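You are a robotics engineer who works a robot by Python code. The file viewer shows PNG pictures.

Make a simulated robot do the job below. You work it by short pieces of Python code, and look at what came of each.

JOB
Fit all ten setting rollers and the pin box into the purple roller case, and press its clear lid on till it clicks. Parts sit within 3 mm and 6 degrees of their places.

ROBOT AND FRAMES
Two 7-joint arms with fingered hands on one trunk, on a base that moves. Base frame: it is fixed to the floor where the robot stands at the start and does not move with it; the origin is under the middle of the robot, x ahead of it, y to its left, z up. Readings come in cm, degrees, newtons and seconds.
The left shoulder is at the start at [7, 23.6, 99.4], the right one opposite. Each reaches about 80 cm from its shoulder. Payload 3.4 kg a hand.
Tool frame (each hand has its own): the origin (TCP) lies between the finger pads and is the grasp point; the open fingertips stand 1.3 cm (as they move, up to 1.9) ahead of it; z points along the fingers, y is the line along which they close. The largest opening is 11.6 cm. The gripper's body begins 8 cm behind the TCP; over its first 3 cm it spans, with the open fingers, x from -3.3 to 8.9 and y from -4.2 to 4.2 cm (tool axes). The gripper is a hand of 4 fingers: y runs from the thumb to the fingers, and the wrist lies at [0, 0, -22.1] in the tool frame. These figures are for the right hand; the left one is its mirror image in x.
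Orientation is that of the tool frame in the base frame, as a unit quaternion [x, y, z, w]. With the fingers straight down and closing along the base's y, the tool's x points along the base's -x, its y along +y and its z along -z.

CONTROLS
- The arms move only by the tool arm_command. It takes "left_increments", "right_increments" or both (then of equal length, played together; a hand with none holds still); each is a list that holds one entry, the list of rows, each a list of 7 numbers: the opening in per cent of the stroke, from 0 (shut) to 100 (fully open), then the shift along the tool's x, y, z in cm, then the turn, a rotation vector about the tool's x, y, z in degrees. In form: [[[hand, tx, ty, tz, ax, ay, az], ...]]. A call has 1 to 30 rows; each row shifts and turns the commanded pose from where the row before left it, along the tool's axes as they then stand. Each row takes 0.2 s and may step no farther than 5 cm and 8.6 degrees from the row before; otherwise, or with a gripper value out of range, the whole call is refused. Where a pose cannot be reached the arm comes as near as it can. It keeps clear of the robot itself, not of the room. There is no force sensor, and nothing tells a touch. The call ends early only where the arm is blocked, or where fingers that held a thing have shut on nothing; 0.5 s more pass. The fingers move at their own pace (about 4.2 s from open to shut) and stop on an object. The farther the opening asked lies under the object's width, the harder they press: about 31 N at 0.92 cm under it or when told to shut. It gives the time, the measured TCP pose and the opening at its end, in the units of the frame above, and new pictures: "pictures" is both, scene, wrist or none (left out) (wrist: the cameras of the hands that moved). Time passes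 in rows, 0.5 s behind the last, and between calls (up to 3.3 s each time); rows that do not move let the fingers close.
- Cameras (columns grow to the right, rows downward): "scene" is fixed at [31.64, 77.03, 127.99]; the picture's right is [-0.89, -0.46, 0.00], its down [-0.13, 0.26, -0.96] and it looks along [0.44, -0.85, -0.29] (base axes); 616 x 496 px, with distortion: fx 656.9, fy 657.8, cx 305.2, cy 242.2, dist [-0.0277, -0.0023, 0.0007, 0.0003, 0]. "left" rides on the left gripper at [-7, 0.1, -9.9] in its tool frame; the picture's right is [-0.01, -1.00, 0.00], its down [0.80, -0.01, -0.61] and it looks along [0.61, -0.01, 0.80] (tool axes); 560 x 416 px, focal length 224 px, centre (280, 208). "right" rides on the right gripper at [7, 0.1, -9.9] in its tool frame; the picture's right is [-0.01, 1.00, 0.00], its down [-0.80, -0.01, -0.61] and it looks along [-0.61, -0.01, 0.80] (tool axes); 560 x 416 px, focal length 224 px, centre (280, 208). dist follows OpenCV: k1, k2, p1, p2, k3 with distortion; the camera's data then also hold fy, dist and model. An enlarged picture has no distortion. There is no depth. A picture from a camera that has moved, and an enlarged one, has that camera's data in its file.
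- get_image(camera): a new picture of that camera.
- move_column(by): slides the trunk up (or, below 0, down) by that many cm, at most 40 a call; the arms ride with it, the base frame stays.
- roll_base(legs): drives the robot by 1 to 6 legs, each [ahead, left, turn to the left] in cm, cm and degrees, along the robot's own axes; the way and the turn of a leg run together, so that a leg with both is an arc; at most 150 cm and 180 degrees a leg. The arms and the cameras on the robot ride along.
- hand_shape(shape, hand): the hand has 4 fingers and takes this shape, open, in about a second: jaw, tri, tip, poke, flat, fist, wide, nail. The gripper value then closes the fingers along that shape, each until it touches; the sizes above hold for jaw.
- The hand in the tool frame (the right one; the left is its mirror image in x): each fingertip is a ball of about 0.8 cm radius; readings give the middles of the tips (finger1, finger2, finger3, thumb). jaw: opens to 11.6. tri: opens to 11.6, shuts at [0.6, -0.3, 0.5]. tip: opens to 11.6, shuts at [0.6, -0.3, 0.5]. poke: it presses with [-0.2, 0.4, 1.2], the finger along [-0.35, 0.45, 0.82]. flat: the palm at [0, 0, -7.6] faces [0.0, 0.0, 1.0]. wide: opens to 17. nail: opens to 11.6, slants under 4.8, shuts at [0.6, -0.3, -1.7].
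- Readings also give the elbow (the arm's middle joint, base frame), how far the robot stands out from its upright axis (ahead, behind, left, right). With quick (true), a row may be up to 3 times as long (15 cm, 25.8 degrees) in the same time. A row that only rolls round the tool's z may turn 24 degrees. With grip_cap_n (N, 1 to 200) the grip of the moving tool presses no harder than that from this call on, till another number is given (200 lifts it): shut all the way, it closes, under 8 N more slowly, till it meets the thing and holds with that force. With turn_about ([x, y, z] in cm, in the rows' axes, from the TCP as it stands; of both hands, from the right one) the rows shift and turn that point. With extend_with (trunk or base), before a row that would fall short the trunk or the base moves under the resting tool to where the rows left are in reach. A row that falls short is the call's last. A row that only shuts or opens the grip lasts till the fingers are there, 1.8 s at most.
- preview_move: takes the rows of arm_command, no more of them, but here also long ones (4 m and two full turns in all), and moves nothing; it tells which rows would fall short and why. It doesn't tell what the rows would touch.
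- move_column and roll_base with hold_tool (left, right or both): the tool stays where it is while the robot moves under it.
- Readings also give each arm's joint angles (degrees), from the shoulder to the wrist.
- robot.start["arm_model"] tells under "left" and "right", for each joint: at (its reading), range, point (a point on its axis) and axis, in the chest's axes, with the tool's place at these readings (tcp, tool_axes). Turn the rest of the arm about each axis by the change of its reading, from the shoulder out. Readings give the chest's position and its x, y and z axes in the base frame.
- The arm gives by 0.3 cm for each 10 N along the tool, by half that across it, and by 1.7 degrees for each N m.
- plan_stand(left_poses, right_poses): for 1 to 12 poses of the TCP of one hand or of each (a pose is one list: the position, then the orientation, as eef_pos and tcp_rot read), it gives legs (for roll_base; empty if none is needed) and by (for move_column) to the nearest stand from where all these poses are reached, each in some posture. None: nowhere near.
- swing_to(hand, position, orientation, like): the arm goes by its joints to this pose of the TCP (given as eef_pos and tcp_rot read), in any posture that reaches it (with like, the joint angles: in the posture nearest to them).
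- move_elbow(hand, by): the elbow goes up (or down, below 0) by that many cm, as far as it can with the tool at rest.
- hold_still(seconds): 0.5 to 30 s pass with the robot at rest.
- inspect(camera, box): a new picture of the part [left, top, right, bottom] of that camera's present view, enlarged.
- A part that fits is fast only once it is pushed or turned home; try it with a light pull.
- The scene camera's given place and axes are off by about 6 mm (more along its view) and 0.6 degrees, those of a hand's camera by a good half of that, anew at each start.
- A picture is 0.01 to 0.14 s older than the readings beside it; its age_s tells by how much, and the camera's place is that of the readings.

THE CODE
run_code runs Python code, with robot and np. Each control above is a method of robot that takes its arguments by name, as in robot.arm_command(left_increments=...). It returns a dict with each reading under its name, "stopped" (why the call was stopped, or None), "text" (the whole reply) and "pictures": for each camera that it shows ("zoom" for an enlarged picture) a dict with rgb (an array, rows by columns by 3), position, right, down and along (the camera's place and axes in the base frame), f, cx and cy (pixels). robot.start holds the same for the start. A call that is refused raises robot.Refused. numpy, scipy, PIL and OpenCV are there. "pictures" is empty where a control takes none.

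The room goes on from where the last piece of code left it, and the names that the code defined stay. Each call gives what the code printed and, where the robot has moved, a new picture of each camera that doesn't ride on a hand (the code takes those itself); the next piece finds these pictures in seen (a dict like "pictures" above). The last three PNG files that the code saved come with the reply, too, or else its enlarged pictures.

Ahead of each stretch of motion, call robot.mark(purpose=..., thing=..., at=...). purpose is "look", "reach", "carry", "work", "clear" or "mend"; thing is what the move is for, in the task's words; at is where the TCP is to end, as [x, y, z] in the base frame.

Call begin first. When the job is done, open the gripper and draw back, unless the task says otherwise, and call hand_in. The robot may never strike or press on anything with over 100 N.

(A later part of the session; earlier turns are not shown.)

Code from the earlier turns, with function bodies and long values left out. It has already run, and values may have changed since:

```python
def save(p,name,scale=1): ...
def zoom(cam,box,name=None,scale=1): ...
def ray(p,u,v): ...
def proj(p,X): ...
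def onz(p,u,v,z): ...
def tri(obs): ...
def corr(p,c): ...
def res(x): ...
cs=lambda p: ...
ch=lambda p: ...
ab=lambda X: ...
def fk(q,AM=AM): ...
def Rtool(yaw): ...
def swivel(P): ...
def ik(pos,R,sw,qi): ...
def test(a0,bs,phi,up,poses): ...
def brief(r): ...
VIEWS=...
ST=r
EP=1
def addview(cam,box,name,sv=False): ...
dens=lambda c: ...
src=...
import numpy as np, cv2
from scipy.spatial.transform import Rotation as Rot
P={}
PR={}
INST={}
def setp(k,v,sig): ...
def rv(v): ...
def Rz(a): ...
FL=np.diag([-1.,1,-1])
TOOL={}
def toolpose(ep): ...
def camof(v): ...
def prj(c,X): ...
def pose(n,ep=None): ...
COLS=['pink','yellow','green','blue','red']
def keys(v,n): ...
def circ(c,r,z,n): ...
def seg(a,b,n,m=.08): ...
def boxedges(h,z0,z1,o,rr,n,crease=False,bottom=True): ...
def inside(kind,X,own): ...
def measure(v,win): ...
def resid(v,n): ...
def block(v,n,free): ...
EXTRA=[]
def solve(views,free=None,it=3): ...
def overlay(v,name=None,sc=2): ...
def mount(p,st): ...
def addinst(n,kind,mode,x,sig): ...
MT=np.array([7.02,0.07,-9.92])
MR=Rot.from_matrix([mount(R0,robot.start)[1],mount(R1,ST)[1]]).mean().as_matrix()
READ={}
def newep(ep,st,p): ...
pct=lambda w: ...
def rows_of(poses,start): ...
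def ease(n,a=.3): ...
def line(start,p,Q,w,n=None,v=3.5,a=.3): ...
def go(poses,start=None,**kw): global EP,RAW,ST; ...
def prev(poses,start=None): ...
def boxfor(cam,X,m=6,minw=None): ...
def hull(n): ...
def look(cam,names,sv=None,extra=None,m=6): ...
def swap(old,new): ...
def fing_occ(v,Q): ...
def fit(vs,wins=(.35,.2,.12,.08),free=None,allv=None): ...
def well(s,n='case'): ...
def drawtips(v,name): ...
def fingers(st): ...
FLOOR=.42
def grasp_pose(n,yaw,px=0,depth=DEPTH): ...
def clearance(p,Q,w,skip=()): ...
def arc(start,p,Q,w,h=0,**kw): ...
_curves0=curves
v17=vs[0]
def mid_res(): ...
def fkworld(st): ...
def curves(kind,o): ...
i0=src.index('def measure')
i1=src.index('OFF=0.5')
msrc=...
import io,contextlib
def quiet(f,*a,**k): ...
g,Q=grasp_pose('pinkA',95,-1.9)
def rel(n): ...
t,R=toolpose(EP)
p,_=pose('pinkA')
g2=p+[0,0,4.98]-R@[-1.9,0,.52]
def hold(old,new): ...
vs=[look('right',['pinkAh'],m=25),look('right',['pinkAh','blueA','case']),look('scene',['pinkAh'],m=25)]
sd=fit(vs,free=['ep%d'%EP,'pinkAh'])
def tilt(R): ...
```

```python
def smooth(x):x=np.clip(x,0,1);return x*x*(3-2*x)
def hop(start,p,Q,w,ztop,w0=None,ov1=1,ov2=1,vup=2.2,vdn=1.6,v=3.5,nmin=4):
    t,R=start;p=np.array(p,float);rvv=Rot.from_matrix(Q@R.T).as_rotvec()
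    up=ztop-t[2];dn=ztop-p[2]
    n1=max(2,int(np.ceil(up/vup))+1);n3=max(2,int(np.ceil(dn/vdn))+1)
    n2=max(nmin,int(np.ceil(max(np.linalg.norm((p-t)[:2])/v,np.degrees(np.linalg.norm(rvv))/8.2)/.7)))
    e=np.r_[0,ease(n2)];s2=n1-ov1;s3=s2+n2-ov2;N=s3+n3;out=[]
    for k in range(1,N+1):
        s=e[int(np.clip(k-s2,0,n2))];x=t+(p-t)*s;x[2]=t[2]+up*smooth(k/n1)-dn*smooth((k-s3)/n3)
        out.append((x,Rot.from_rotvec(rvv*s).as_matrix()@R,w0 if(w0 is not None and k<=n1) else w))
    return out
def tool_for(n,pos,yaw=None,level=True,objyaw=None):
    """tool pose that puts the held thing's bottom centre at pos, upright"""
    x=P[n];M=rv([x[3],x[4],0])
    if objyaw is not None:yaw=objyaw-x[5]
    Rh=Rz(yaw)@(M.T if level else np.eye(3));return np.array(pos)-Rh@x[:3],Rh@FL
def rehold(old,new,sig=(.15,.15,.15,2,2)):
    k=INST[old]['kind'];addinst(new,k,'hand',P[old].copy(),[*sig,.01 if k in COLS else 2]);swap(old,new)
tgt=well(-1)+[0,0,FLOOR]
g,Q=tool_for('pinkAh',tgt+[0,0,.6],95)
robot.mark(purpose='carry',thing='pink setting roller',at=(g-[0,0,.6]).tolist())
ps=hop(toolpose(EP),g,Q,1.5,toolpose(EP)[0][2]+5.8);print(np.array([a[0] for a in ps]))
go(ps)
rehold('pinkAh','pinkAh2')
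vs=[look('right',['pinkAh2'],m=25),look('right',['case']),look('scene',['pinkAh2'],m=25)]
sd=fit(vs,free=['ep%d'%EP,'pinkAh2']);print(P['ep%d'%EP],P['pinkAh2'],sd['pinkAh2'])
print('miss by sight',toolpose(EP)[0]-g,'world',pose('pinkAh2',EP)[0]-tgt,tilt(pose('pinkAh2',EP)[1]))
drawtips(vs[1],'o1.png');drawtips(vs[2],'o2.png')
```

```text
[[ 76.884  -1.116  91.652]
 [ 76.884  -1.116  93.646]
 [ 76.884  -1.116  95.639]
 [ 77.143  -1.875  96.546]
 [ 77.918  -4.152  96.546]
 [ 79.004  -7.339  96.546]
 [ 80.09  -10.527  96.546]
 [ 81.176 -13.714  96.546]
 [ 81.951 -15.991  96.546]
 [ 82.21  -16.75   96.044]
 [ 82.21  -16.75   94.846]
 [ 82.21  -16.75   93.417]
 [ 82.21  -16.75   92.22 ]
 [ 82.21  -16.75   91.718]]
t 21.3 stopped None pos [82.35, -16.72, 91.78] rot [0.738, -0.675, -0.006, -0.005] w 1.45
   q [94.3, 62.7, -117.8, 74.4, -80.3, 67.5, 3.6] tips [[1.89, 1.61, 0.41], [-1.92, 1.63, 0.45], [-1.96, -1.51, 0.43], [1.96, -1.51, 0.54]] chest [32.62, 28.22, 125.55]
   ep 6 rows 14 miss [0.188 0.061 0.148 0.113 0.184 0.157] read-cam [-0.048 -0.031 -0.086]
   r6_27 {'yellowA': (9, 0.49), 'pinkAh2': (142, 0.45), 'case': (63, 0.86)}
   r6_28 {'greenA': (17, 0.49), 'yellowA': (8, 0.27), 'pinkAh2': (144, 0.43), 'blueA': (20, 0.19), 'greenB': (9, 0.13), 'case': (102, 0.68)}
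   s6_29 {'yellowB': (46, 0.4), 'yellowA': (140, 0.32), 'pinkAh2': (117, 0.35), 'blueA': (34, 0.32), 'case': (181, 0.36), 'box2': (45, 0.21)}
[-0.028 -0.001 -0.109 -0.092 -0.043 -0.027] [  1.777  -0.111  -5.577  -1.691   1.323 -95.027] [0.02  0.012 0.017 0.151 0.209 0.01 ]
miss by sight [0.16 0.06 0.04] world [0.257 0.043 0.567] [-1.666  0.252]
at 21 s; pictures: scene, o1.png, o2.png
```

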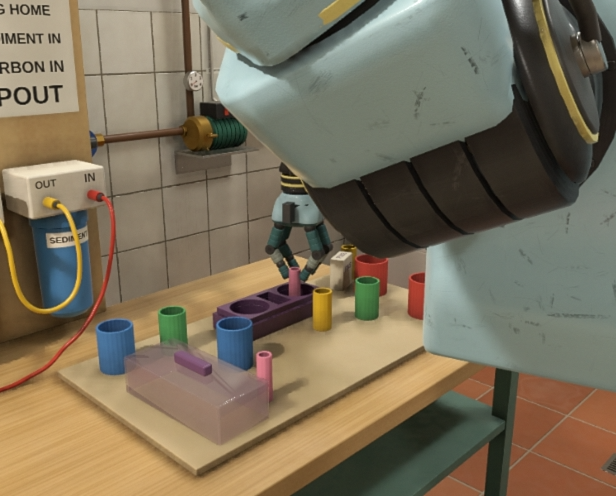

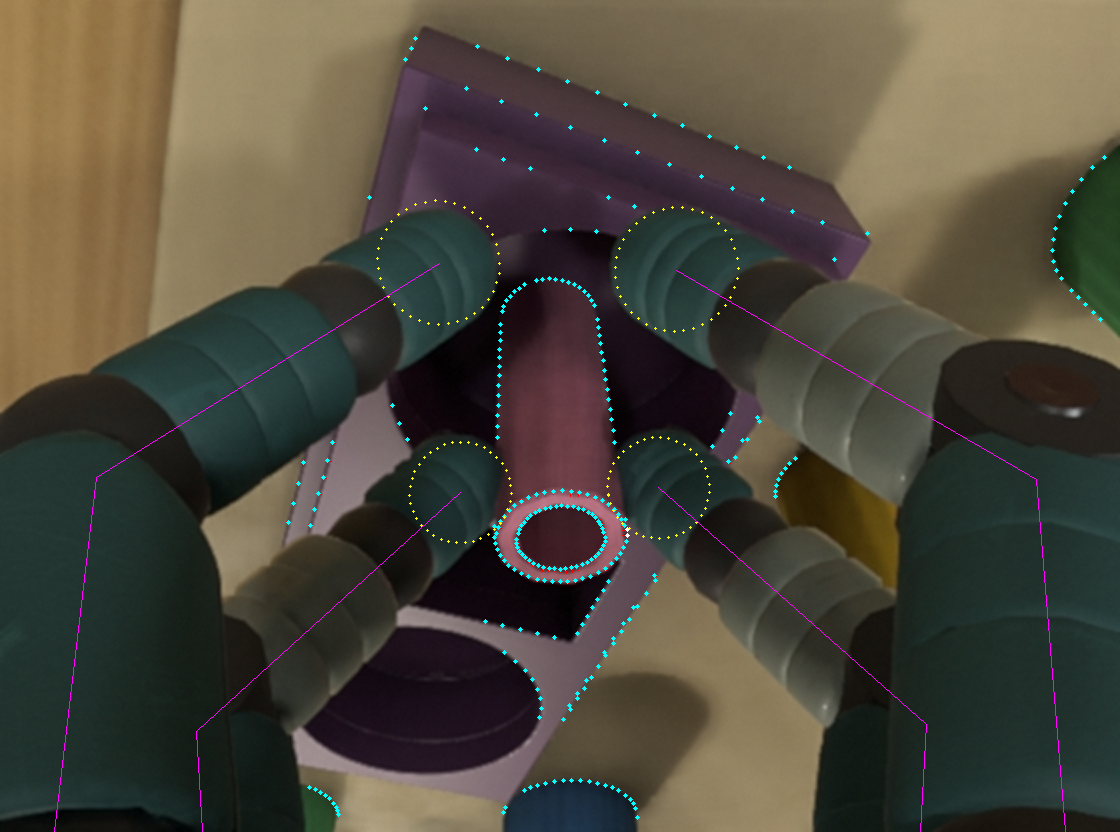

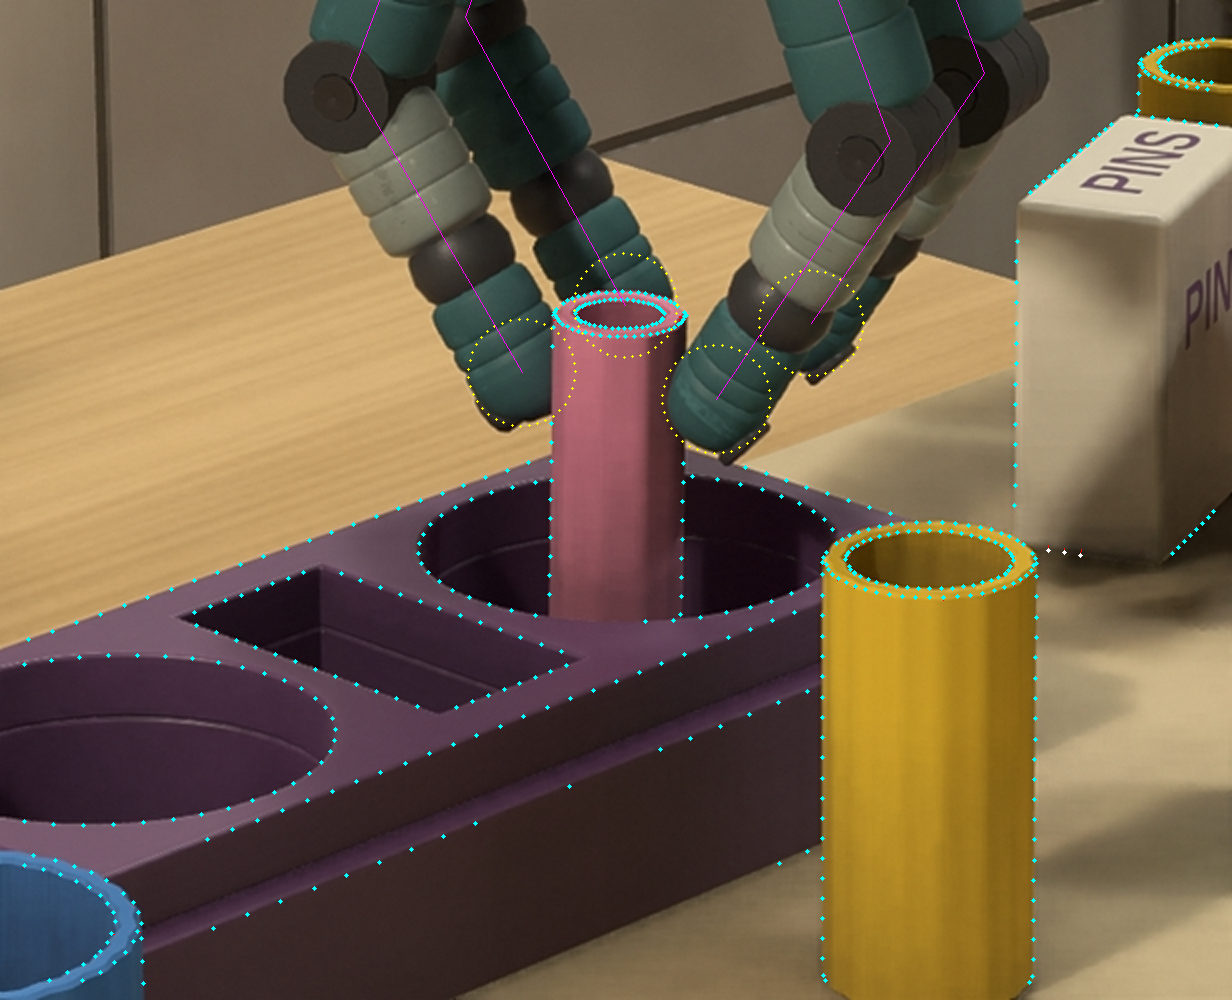

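```python
for k in PR:
    if k.startswith('ep'):PR[k][1][:]=[.06]*3+[.14]*3
def newep(ep,st,p):
    C=Rot.from_matrix(np.stack([p['right'],p['down'],p['along']],1)).as_matrix();R=C@MR.T;t=p['position']-R@MT
    TOOL[ep]=(t,R);d=np.r_[np.array(st['right_eef_pos'])-t,np.degrees((Rot.from_quat(st['right_tcp_rot'])*Rot.from_matrix(R).inv()).as_rotvec())]
    READ[ep]=d;setp('ep%d'%ep,d/2,[.06]*3+[.14]*3)
sd=fit(vs,wins=(.1,.08),allv=VIEWS)
for k in['hand','scene','zm','H','cdim','case','pinkAh2']+['ep%d'%i for i in range(EP+1)]:print(k,P[k],READ[int(k[2:])] if k[:2]=='ep' else '')
tgt=well(-1)+[0,0,FLOOR]
print('world',pose('pinkAh2',EP)[0]-tgt,tilt(pose('pinkAh2',EP)[1]))
def shift_to(n,tgt,lev=1.0,objyaw=None):
    """tool pose that brings the held thing's bottom centre to tgt, taking out the share lev of its tilt"""
    t,R=toolpose(EP);p,Q=pose(n,EP);D=rv(lev*np.degrees(np.cross(Q[:,2],[0,0,1])))
    if objyaw is not None:
        M=D@Q;D=Rz((objyaw-np.degrees(np.arctan2(M[1,0],M[0,0]))+90)%180-90)@D
    return np.array(tgt)+D@(t-p),D@R
g,Q=shift_to('pinkAh2',tgt+[0,0,.15],.7)
go(line(toolpose(EP),g,Q,1.5,n=2))
rehold('pinkAh2','pinkAh3')
vs=[look('right',['pinkAh3'],m=25),look('right',['case']),look('scene',['pinkAh3'],m=25)]
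sd=fit(vs,free=['ep%d'%EP,'pinkAh3']);print(P['ep%d'%EP],P['pinkAh3'],sd['pinkAh3'])
print('miss by sight',toolpose(EP)[0]-g,'world',pose('pinkAh3',EP)[0]-tgt,tilt(pose('pinkAh3',EP)[1]))
```

```text
r6_27 {'yellowA': (9, 0.59), 'pinkAh2': (142, 0.43), 'case': (65, 0.74)}
   r6_28 {'greenA': (17, 0.28), 'yellowA': (8, 0.18), 'pinkAh2': (144, 0.45), 'blueA': (20, 0.31), 'greenB': (9, 0.32), 'case': (104, 0.66)}
   s6_29 {'yellowB': (45, 0.33), 'yellowA': (141, 0.32), 'pinkAh2': (118, 0.4), 'blueA': (34, 0.32), 'case': (182, 0.38), 'box2': (45, 0.13)}
hand [-0.104 -0.068  0.181 -0.196  0.184 -0.06 ] 
scene [ 0.635 -0.443  0.028 -0.143 -0.281  0.232] 
zm [85.243] 
H [6.285 0.04 ] 
cdim [8.899 3.687 3.56  5.204 3.154 1.455 2.751 9.387 4.195 2.534 0.3  ] 
case [83.49 -9.86 74.12] 
pinkAh2 [  1.781  -0.112  -5.566  -1.702   1.313 -95.027] 
ep0 [ 0.06  -0.008 -0.004  0.05  -0.078 -0.009] [ 0.058 -0.031  0.018 -0.     0.014 -0.01 ]
ep1 [-0.001  0.045  0.009  0.09   0.046  0.072] [ 0.003  0.087 -0.053  0.    -0.014  0.01 ]
ep2 [ 0.002 -0.099  0.023 -0.047  0.113 -0.022] [ 0.039 -0.061  0.021 -0.084  0.269  0.018]
ep3 [-0.025  0.084 -0.004 -0.085 -0.014 -0.117] [-0.129  0.058 -0.055 -0.124  0.163 -0.074]
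ep4 [-0.071 -0.073  0.007 -0.11   0.036  0.119] [-0.023 -0.044  0.032 -0.158  0.029  0.141]
ep5 [-0.07   0.03   0.062 -0.025 -0.04   0.049] [-0.121 -0.03   0.11  -0.08  -0.054  0.003]
ep6 [-0.015 -0.002 -0.099 -0.091 -0.039 -0.046] [-0.048 -0.031 -0.086 -0.12  -0.059 -0.05 ]
world [0.256 0.043 0.567] [-1.671  0.241]
t 22.2 stopped None pos [82.13, -16.81, 91.4] rot [0.738, -0.675, -0.012, -0.001] w 1.45
   q [93.5, 62.1, -117.7, 73.2, -79.5, 67.8, 2.8] tips [[1.89, 1.61, 0.41], [-1.92, 1.63, 0.45], [-1.9, -1.6, 0.54], [1.96, -1.51, 0.54]] chest [32.63, 28.22, 125.55]
   ep 7 rows 2 miss [ 0.03  -0.121  0.038  0.038 -0.334  0.133] read-cam [-0.141  0.06   0.02 ]
   r7_30 {'yellowA': (9, 0.34), 'pinkAh3': (139, 0.43), 'case': (58, 0.74)}
   r7_31 {'greenA': (16, 0.35), 'yellowA': (9, 0.34), 'pinkAh3': (142, 0.42), 'blueA': (20, 0.31), 'greenB': (7, 0.28), 'case': (93, 0.61)}
   s7_32 {'yellowB': (41, 0.36), 'yellowA': (159, 0.38), 'pinkAh3': (116, 0.38), 'blueA': (37, 0.28), 'case': (174, 0.38), 'box2': (48, 0.17)}
[-0.029  0.069 -0.01  -0.044 -0.026 -0.081] [  1.786  -0.054  -5.555  -0.591   1.342 -95.027] [0.023 0.013 0.018 0.158 0.234 0.01 ]
miss by sight [ 0.002 -0.052  0.027] world [-0.023 -0.053  0.188] [0.243 0.206]
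at 22 s; pictures: scene, 056_zoom.png, 057_zoom.png, 058_zoom.png
```

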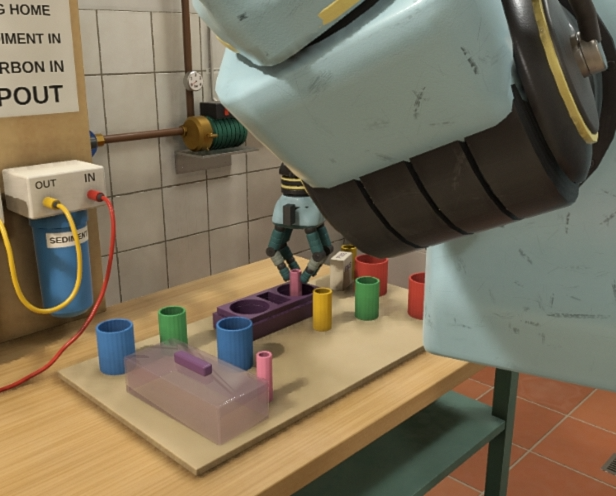

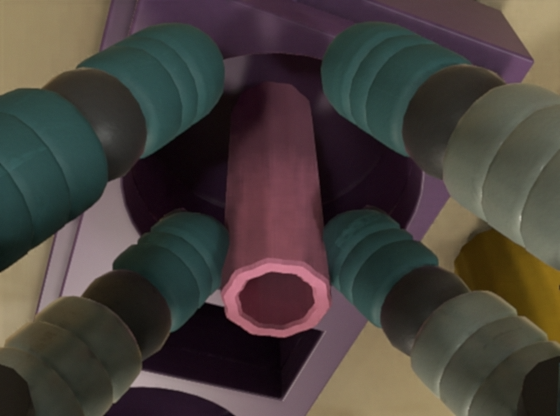

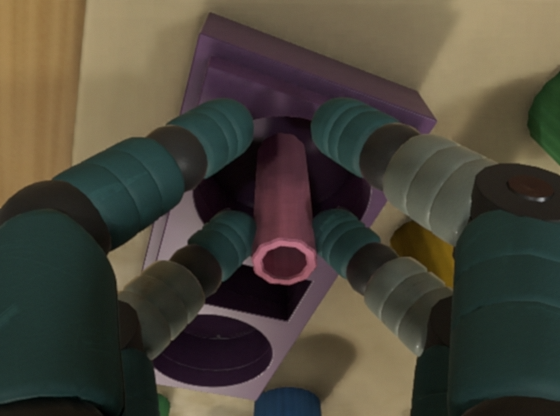

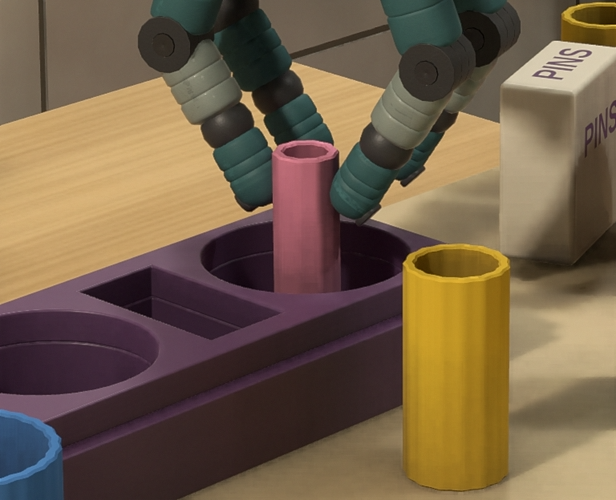

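```python
g,Q=shift_to('pinkAh3',tgt+[0,0,.02],0);t=toolpose(EP)[0];g[:2]=t[:2]+.6*(g-t)[:2]
go([(g,Q,1.5),(g,Q,1.5),(g,Q,4.2)])
def placed(old,new,sig=(.3,.3,.3,1,1)):
    p,Q=pose(old,EP);k=INST[old]['kind'];addinst(new,k,'free',[*p,0,0,0 if k in COLS else np.degrees(np.arctan2(Q[1,0],Q[0,0]))],[*sig,.01 if k in COLS else 2]);swap(old,new)
placed('pinkAh3','pinkR')
vs=[look('right',['pinkR'],m=25),look('right',['case']),look('scene',['pinkR'],m=25)]
sd=fit(vs,free=['ep%d'%EP,'pinkR']);print(P['ep%d'%EP],P['pinkR'],sd['pinkR'])
print('miss by sight',toolpose(EP)[0]-g,'world',pose('pinkR',EP)[0]-tgt,tilt(pose('pinkR',EP)[1]))
drawtips(vs[1],'o1.png')
g,Q=grasp_pose('yellowB',95,-1.9);print(g,clearance(g,Q,4.2),clearance(g,Q,2.5))
```

```text
t 23.2 stopped None pos [82.09, -16.72, 91.23] rot [0.738, -0.675, -0.013, -0.002] w 4.26
   q [93.3, 62.0, -117.7, 73.2, -79.6, 67.5, 2.9] tips [[1.84, 2.87, 0.34], [-1.94, 2.9, 0.45], [-1.86, -2.91, 0.38], [1.95, -2.87, 0.48]] chest [32.62, 28.21, 125.55]
   ep 8 rows 3 miss [-0.091 -0.076 -0.094 -0.061  0.037 -0.05 ] read-cam [-0.075  0.127  0.123]
   r8_33 {'yellowA': (12, 0.32), 'pinkR': (156, 0.34), 'case': (80, 0.66)}
   r8_34 {'greenA': (15, 0.2), 'yellowA': (26, 0.19), 'pinkR': (156, 0.39), 'blueA': (20, 0.37), 'greenB': (17, 0.28), 'case': (117, 0.34)}
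   s8_35 {'yellowB': (33, 0.36), 'yellowA': (159, 0.37), 'pinkR': (124, 0.37), 'blueA': (36, 0.26), 'case': (169, 0.36), 'box2': (40, 0.22)}
[ 0.021  0.112  0.064  0.151 -0.007 -0.004] [ 81.917 -14.911  85.731   0.205   0.017   0.   ] [0.014 0.019 0.01  0.217 0.166 0.01 ]
miss by sight [-0.07   0.035 -0.03 ] world [-0.151 -0.05   0.068] [ 0.017 -0.205]
[ 80.766 -35.428  90.693] {'yellowB': 0.58, 'box2': 1.9} {'yellowB': -0.27, 'box2': 1.59}
at 23 s; pictures: scene, o1.png
```

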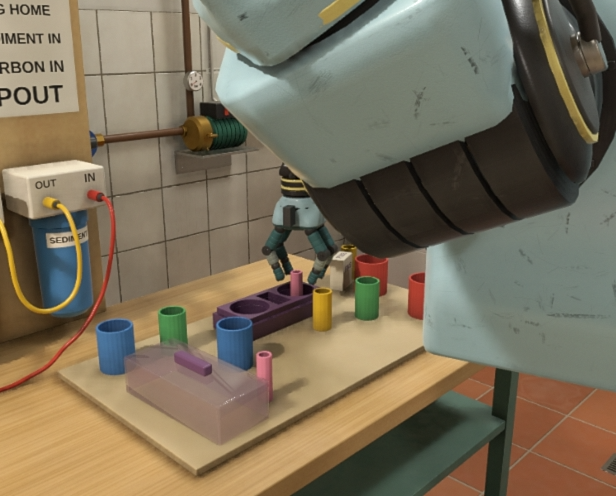

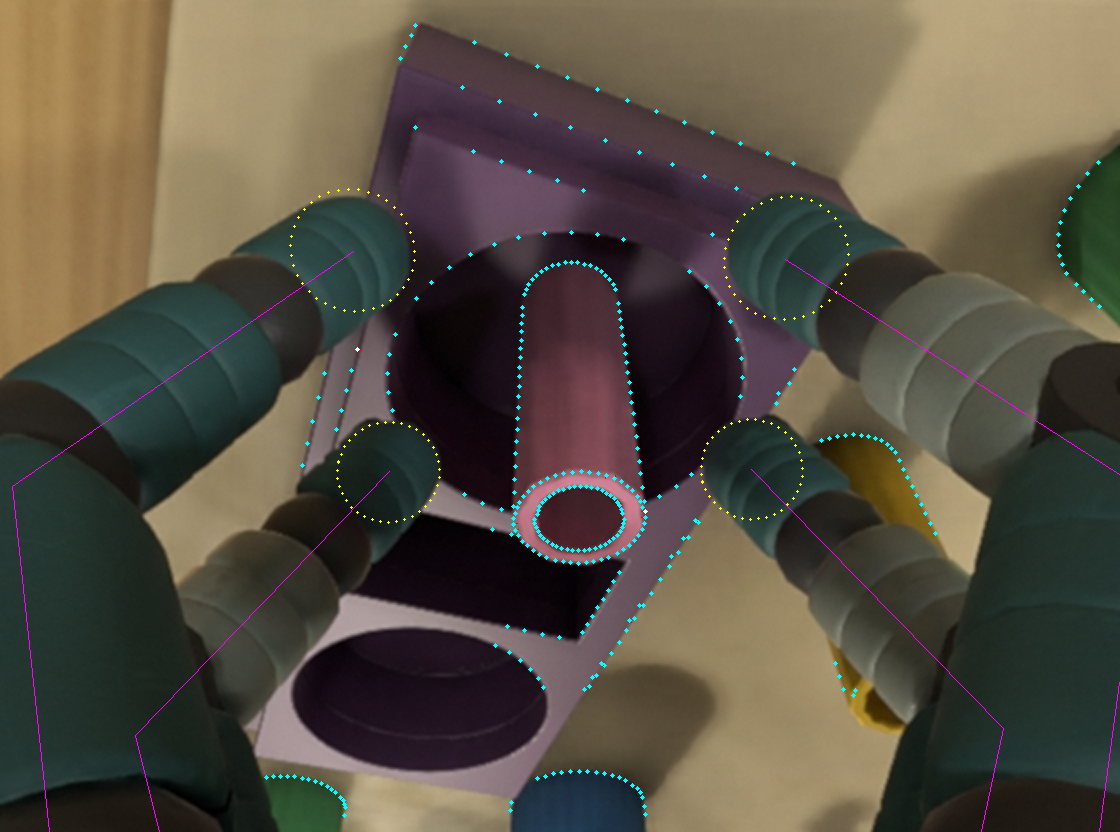

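```python
FLOOR=.5
g,Q=grasp_pose('yellowB',95,-1.9)
robot.mark(purpose='reach',thing='yellow setting roller',at=g.tolist())
ps=hop(toolpose(EP),g+[0,0,3.0],Q,4.3,95.3,ov1=0,ov2=2);print(prev(ps)['text'])
go(ps)
vs=[look('right',['yellowB'],m=25),look('right',['yellowB','box2','redB']),look('scene',['yellowB','pinkR','redB'],m=10),look('scene',['pinkR'],m=25)]
sd=fit(vs,free=['ep%d'%EP]);print(P['ep%d'%EP])
print('miss by sight',toolpose(EP)[0]-ps[-1][0])
drawtips(vs[1],'o1.png');drawtips(vs[2],'o2.png')
```

```text
right hand would fall short: row 11 (row 11: the arm is stretched; short by 0.5 cm and 0.0 degrees; the last pose is in reach with the trunk moved by -5.0 cm; with extend_with the robot looks for a place from which the rows are in reach)
right fingertips at the last pose, as now bent (base frame): [[78.0, -37.6, 93.5], [77.7, -33.8, 93.4], [83.5, -33.3, 93.4], [83.8, -37.1, 93.3]]
t 26.2 stopped None pos [80.86, -35.09, 94.41] rot [0.738, -0.675, 0.001, 0.001] w 4.2
   q [80.4, 47.3, -108.5, 9.3, -65.7, 79.5, -44.7] tips [[1.84, 2.87, 0.34], [-1.94, 2.9, 0.45], [-1.9, -2.96, 0.45], [1.95, -2.87, 0.48]] chest [32.57, 28.13, 125.4]
   ep 9 rows 12 miss [0.155 0.224 0.622 0.038 0.07  0.044] read-cam [-0.06   0.114  0.095]
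   r9_36 {'redB': (16, 0.42), 'yellowB': (155, 0.31), 'box2': (13, 0.53)}
   r9_37 {'redB': (67, 0.46), 'yellowB': (155, 0.28), 'case': (16, 0.08), 'box2': (40, 0.53)}
   s9_38 {'redB': (114, 0.4), 'greenA': (158, 0.26), 'yellowB': (76, 0.41), 'yellowA': (132, 0.33), 'pinkR': (124, 0.34), 'case': (81, 0.35), 'box2': (71, 0.24)}
   s9_39 {'yellowB': (34, 0.52), 'yellowA': (159, 0.38), 'pinkR': (124, 0.33), 'blueA': (36, 0.24), 'case': (191, 0.28), 'box2': (54, 0.26)}
[-0.015  0.079  0.142 -0.116 -0.045  0.028]
miss by sight [0.14  0.303 0.764]
at 26 s; pictures: scene, o1.png, o2.png
```

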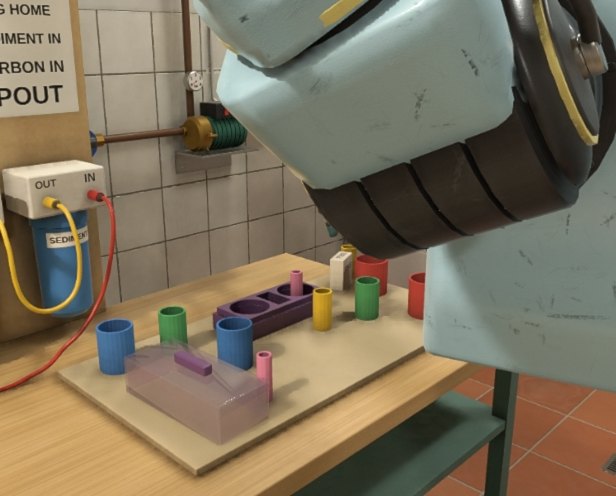

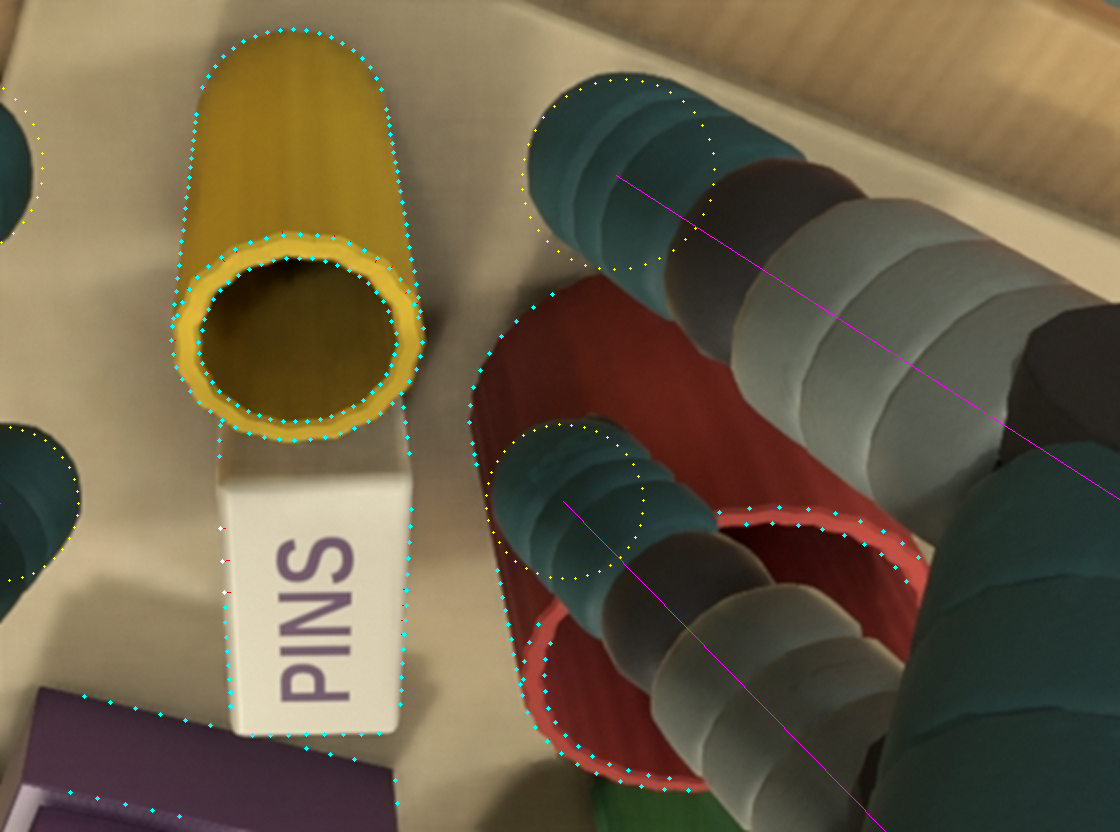

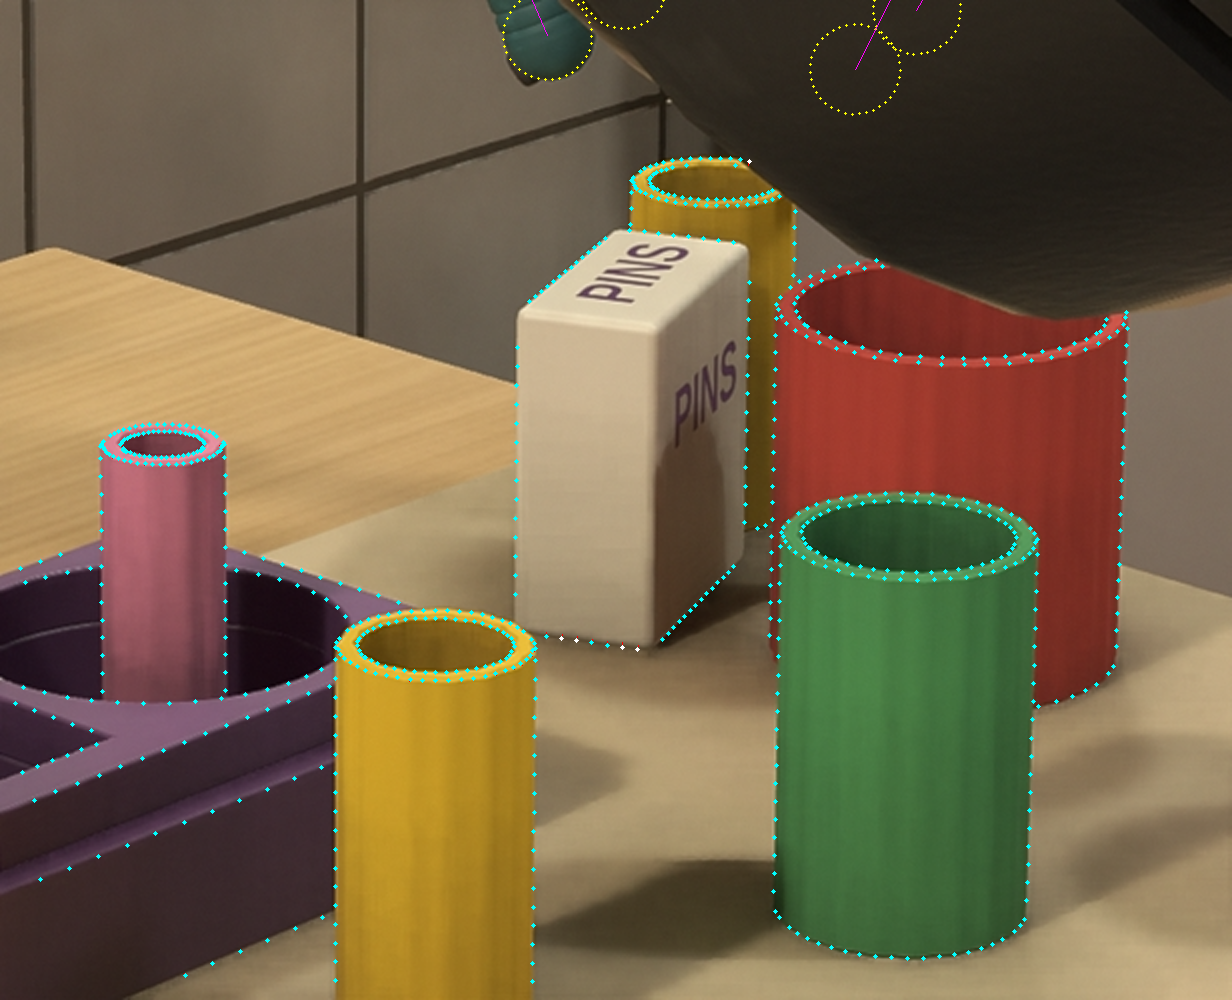

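```python
def adopt(r):
    global ST,EP,RAW
    ST=r;EP+=1;RAW=robot.get_image(camera='right')['pictures']['right'];newep(EP,r,RAW);brief(r)
r=robot.roll_base(legs=[[1.9,-1.5,0]],hold_tool='right');adopt(r);print(r['robot x, y, heading'])
vs=[look('right',['yellowB'],m=25),look('right',['yellowB','box2','redB']),look('scene',['yellowB','pinkR','redB'],m=10)]
sd=fit(vs,free=['ep%d'%EP]);sd=solve(VIEWS);print(P['ep%d'%EP],P['box2'],P['hand'])
g,Q=grasp_pose('yellowB',95,-1.9);print(g-toolpose(EP)[0])
ps=line(toolpose(EP),g,Q,4.3,n=4);print(prev(ps)['text'])
save(RAW,'raw.png')
```

```text
t 27.6 stopped None pos [81.04, -35.35, 94.37] rot [0.738, -0.675, 0.001, 0.002] w 4.2
   q [78.6, 43.2, -112.2, 1.2, -60.3, 81.0, -48.3] tips [[1.84, 2.87, 0.34], [-1.94, 2.9, 0.45], [-1.9, -2.96, 0.45], [1.95, -2.87, 0.48]] chest [33.08, 27.94, 125.45]
[32.54, 28.05, -0.3]
   r10_40 {'redB': (16, 0.47), 'yellowB': (155, 0.28), 'box2': (13, 0.55)}
   r10_41 {'redB': (67, 0.49), 'greenA': (4, 0.26), 'yellowB': (155, 0.25), 'case': (16, 0.08), 'box2': (39, 0.42)}
   s10_42 {'redB': (118, 0.4), 'greenA': (158, 0.26), 'yellowB': (67, 0.43), 'yellowA': (132, 0.33), 'pinkR': (124, 0.34), 'case': (81, 0.35), 'box2': (71, 0.19)}
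[ 0.089  0.018  0.032 -0.065 -0.071 -0.016] [ 79.885 -28.658  95.43 ] [-0.094 -0.065  0.178 -0.196  0.175 -0.013]
[-0.278 -0.194 -3.787]
right hand would fall short: row 3 (row 3: the arm is stretched; short by 0.7 cm and 0.0 degrees; the last pose is in reach with the trunk moved by -5.0 cm; with extend_with the robot looks for a place from which the rows are in reach)
right fingertips at the last pose, as now bent (base frame): [[77.9, -37.4, 90.3], [77.5, -33.7, 90.3], [83.3, -33.2, 90.2], [83.6, -36.9, 90.2]]
at 28 s; pictures: scene, raw.png
```

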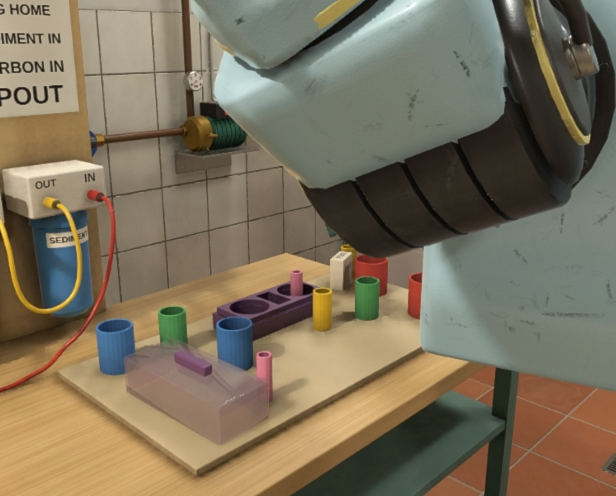

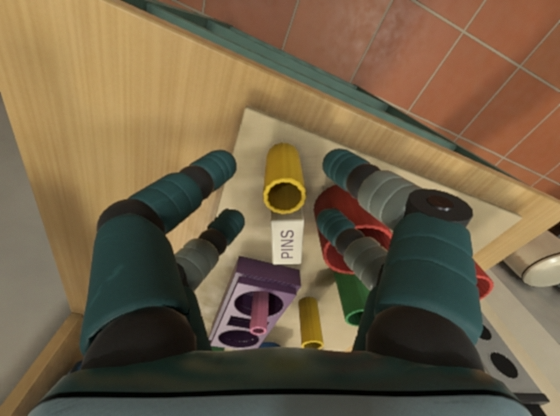

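```python
print(r['text'])
```

```text
time: 27.6
left_eef_pos: [71.03, 50.89, 137.87]
left_tcp_rot: [0.003, 1.0, 0.0, 0.0]
left_width: 11.58
left_shape: jaw
left_fingertips: [[-1.93, 6.65, 0.49], [1.96, 6.64, 0.46], [1.95, -6.62, 0.51], [-1.88, -6.63, 0.54]]
left_joint angles: [156.3, 41.4, -116.1, 84.9, 136.1, -115.3, 132.6]
left_elbow: [49.92, 67.47, 145.4]
right_eef_pos: [81.04, -35.35, 94.37]
right_tcp_rot: [0.738, -0.675, 0.001, 0.002]
right_width: 4.2
right_shape: jaw
right_fingertips: [[1.84, 2.87, 0.34], [-1.94, 2.9, 0.45], [-1.9, -2.96, 0.45], [1.95, -2.87, 0.48]]
right_joint angles: [78.6, 43.2, -112.2, 1.2, -60.3, 81.0, -48.3]
right_elbow: [60.51, -12.8, 119.96]
trunk travel left (down, up): [-76.1, 17.9]
robot x, y, heading: [32.54, 28.05, -0.3]
stands out: [55.4, 26.3, 47.2, 72.5]
chest position: [33.08, 27.94, 125.45]
chest axes: [[1.0, -0.0078, -0.0027], [0.0078, 1.0, 0.0009], [0.0027, -0.0009, 1.0]]
cut short: leg 1
at 28 s; pictures: none, as the robot has not moved
```

```python
t,R=toolpose(EP)
print(prev(line((t,R),t+[-1.7,1.1,0],R,4.3,n=3))['text'])
r=robot.roll_base(legs=[[1.5,-1.3,0]]);adopt(r);print(r['robot x, y, heading'],r['text'].splitlines()[-1])
vs=[look('right',['yellowB'],m=25),look('right',['yellowB','box2','redB'])]
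sd=fit(vs,free=['ep%d'%EP]);print(P['ep%d'%EP])
g,Q=grasp_pose('yellowB',95,-1.9);print(g-toolpose(EP)[0])
ps=line(toolpose(EP),g+[0,0,3],Q,4.3,n=3);print(prev(ps+line((g+[0,0,3],Q),g,Q,4.3,n=3))['text'])
save(RAW,'raw.png')
```

```text
right hand would fall short: row 1, 2, 3 (row 1: joint 4 at its end (1 is at the shoulder); short by 0.5 cm and 0.0 degrees; another posture of the arm reaches the last pose; with extend_with the robot looks for a place from which the rows are in reach)
right fingertips at the last pose, as now bent (base frame): [[76.4, -36.2, 94.1], [76.1, -32.4, 94.1], [81.9, -31.9, 94.0], [82.2, -35.6, 94.0]]
t 29.2 stopped None pos [82.24, -36.54, 94.48] rot [0.738, -0.675, 0.001, 0.001] w 4.2
   q [78.6, 43.2, -112.2, 1.1, -60.2, 81.1, -48.3] tips [[1.84, 2.87, 0.34], [-1.94, 2.9, 0.45], [-1.9, -2.96, 0.45], [1.95, -2.87, 0.48]] chest [34.18, 26.64, 125.43]
[33.66, 26.52, -0.4] chest axes: [[1.0, -0.0079, -0.0019], [0.0079, 1.0, 0.0003], [0.0019, -0.0003, 1.0]]
   r11_43 {'redB': (9, 0.42), 'yellowB': (142, 0.44), 'box2': (15, 0.69)}
   r11_44 {'redB': (43, 0.36), 'greenA': (4, 0.72), 'yellowB': (143, 0.45), 'case': (16, 0.53), 'box2': (36, 0.65)}
[ 0.038 -0.011  0.003 -0.051 -0.075  0.174]
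[-1.614  1.1   -3.871]
right hand would fall short: row 1, 2, 3, 5 (row 1: joint 4 at its end (1 is at the shoulder); short by 0.5 cm and 0.0 degrees; another posture of the arm reaches the last pose; with extend_with the robot looks for a place from which the rows are in reach)
right fingertips at the last pose, as now bent (base frame): [[77.9, -37.5, 90.3], [77.6, -33.7, 90.3], [83.4, -33.2, 90.1], [83.7, -37.0, 90.1]]
at 29 s; pictures: scene, raw.png
```

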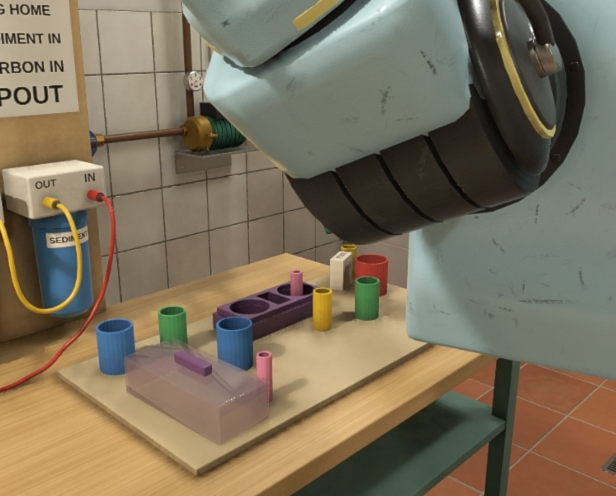

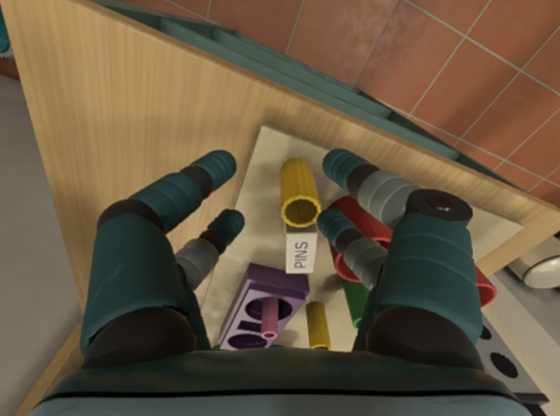

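```python
t,R=toolpose(EP);G=g+[0,0,3.2]
for name,ps in[('one',[(G,Q,4.3)]),('two',[(G,Q,4.3),(G,Q,4.3)]),('down first',[(t-[0,0,.7],Q,4.3),(G,Q,4.3)]),('out first',[(t+[.1,-.1,-.6],Q,4.3),(G,Q,4.3)]),('out first2',[(t+[.2,-.2,-.6],Q,4.3),(G,Q,4.3)])]:
    print(name,prev(ps)['text'].splitlines()[0])
qn_=np.array(ST['right_joint angles']);C=np.array(ST['chest axes']);cp=np.array(ST['chest position'])
p0,R0_,P0=fk(qn_);print(cp+C.T@p0-t,swivel(P0))
for dz in(3.8,5.5):
    q1,e=ik(p0+C@(g+[0,0,dz]-t),C@Q,35,np.array([90,55,-115,45,-70,75,-30.]));print(q1,e)
    print(np.array([C.T@(fk(qn_+(q1-qn_)*s)[0]-p0) for s in np.linspace(0,1,6)]))
```

```text
one right hand would fall short: row 1 (row 1: joint 4 at its end (1 is at the shoulder); short by 2.0 cm and 0.0 degrees; another posture of the arm reaches the last pose; with extend_with the robot looks for a place from which the rows are in reach)
two right hand would fall short: row 1 (row 1: joint 4 at its end (1 is at the shoulder); short by 2.0 cm and 0.0 degrees; another posture of the arm reaches the last pose; with extend_with the robot looks for a place from which the rows are in reach)
down first right hand would fall short: row 2 (row 2: joint 4 at its end (1 is at the shoulder); short by 1.8 cm and 0.0 degrees; another posture of the arm reaches the last pose; with extend_with the robot looks for a place from which the rows are in reach)
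out first every row is in reach
out first2 every row is in reach
[-0.319  0.015  0.147] -150.15845811718822
[  98.618   61.471 -133.461   42.336  -59.321   70.098  -31.702] 3.2244429348793347e-12
[[ 0.     0.     0.   ]
 [ 0.682 -0.454  0.92 ]
 [ 0.808 -0.62   1.366]
 [ 0.426 -0.457  1.328]
 [-0.403  0.092  0.832]
 [-1.614  1.1   -0.071]]
[ 103.406   61.882 -137.129   44.059  -59.01    71.329  -31.145] 2.842170943040401e-14
[[ 0.     0.     0.   ]
 [ 0.887 -0.476  1.484]
 [ 1.083 -0.665  2.39 ]
 [ 0.67  -0.519  2.697]
 [-0.262  0.036  2.423]
 [-1.614  1.1    1.629]]
at 29 s; pictures: scene
```

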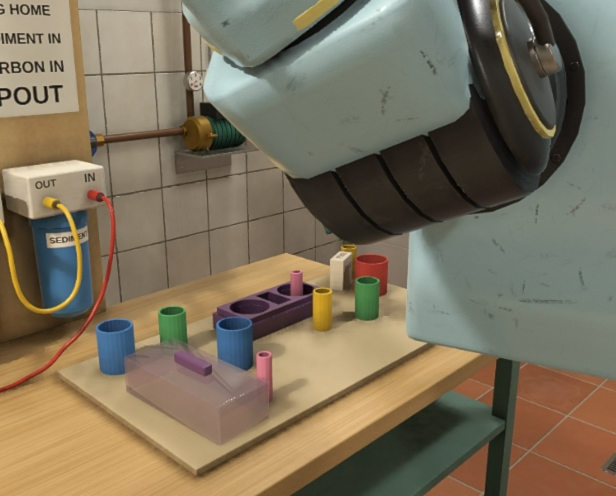

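```python
_go=go
def go(poses,start=None,**kw):
    tx=prev(poses,start)['text']
    if not tx.startswith('every row'):raise RuntimeError(tx)
    return _go(poses,start,**kw)
ps=[(t+[.15,-.15,-.6],Q,4.3),(G,Q,4.3)]
go(ps)
vs=[look('right',['yellowB'],m=25),look('right',['yellowB','box2','redB'])]
sd=fit(vs,free=['ep%d'%EP]);print(P['ep%d'%EP]);print('miss by sight',toolpose(EP)[0]-G)
save(RAW,'raw.png')
```

```text
t 31.0 stopped None pos [80.57, -35.39, 94.03] rot [0.738, -0.675, 0.001, 0.002] w 4.2
   q [92.3, 64.1, -119.6, 43.3, -68.8, 72.2, -29.9] tips [[1.84, 2.87, 0.34], [-1.94, 2.9, 0.45], [-1.9, -2.96, 0.45], [1.95, -2.87, 0.48]] chest [34.29, 26.56, 125.24]
   ep 12 rows 2 miss [-0.265  0.038  0.004 -0.045  0.046  0.164] read-cam [0.1   0.03  0.155]
   r12_45 {'redB': (23, 0.25), 'yellowB': (155, 0.34), 'box2': (10, 0.44)}
   r12_46 {'redB': (86, 0.4), 'yellowB': (155, 0.27), 'case': (14, 0.28), 'box2': (39, 0.38)}
[ 0.11  -0.039  0.069 -0.145  0.009 -0.064]
miss by sight [-0.155 -0.001  0.073]
at 31 s; pictures: scene, raw.png
```

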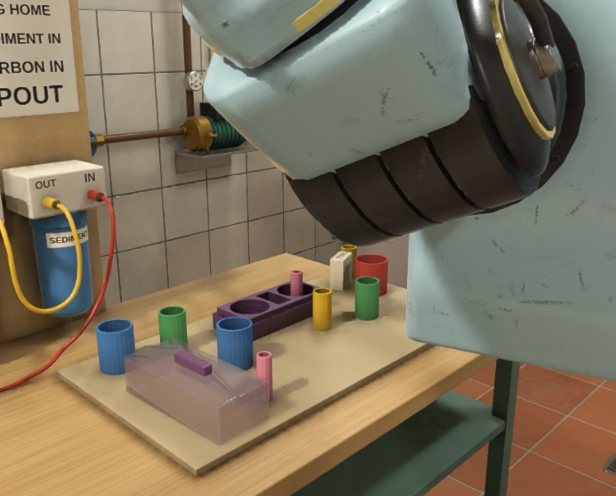

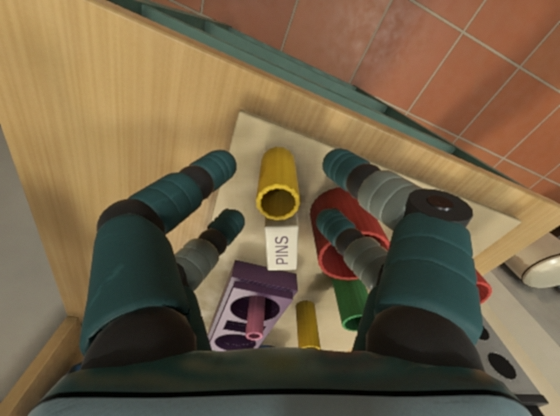

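```python
def sense(n=None,others=(),scene=True,extra_free=(),show=True,wins=(.35,.2,.12,.08)):
    vs=[look('right',[n],m=20),look('right',[n,*others])]
    if scene:vs.append(look('scene',[n],m=25))
    sd=fit(vs,wins=wins,free=['ep%d'%EP]+([n] if INST[n]['mode']!='mat' else [])+list(extra_free))
    print('  ep',P['ep%d'%EP],n,P[n],sd.get(n))
    if show:
        drawtips(vs[1],'o1.png')
        if scene:drawtips(vs[2],'o2.png')
    return vs
g,Q=grasp_pose('yellowB',95,-1.9)
go(line(toolpose(EP),g,Q,4.2,n=4)+[(g,Q,2.5)],grip_cap_n=8)
hold('yellowB','yBh');vs=sense('yBh',['box2','redB'])
print('miss by sight',toolpose(EP)[0]-g,'world',pose('yBh',EP)[0]-pose('yellowB')[0],tilt(pose('yBh',EP)[1]))
```

```text
t 34.1 stopped None pos [80.72, -35.35, 90.61] rot [0.735, -0.678, -0.003, -0.002] w 2.52
   q [84.4, 59.7, -117.6, 35.8, -63.9, 69.4, -33.3] tips [[1.96, 1.99, 0.34], [-1.93, 2.11, 0.49], [-1.97, -2.22, 0.54], [1.93, -1.96, 0.51]] chest [34.29, 26.57, 125.24]
   ep 13 rows 5 miss [-0.014  0.072 -0.122  0.477  0.021 -0.218] read-cam [-0.001  0.036  0.061]
   r13_47 {'redB': (12, 0.57), 'yBh': (149, 0.39), 'box2': (8, 1.07)}
   r13_48 {'redB': (18, 0.6), 'yBh': (149, 0.39), 'case': (11, 0.6), 'box2': (14, 0.41)}
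   s13_49 {'redB': (142, 0.34), 'greenA': (122, 0.32), 'yBh': (102, 0.34), 'yellowA': (110, 0.34), 'pinkR': (54, 0.32), 'case': (33, 0.47), 'box2': (71, 0.27)}
  ep [ 0.067 -0.005  0.013 -0.086 -0.016 -0.131] yBh [  1.834  -0.075  -5.352  -0.      0.197 -94.701] [0.02  0.011 0.024 0.144 0.197 0.01 ]
miss by sight [ 0.053  0.067 -0.109] world [0.144 0.045 0.002] [-0.013 -0.195]
at 34 s; pictures: scene, o1.png, o2.png
```

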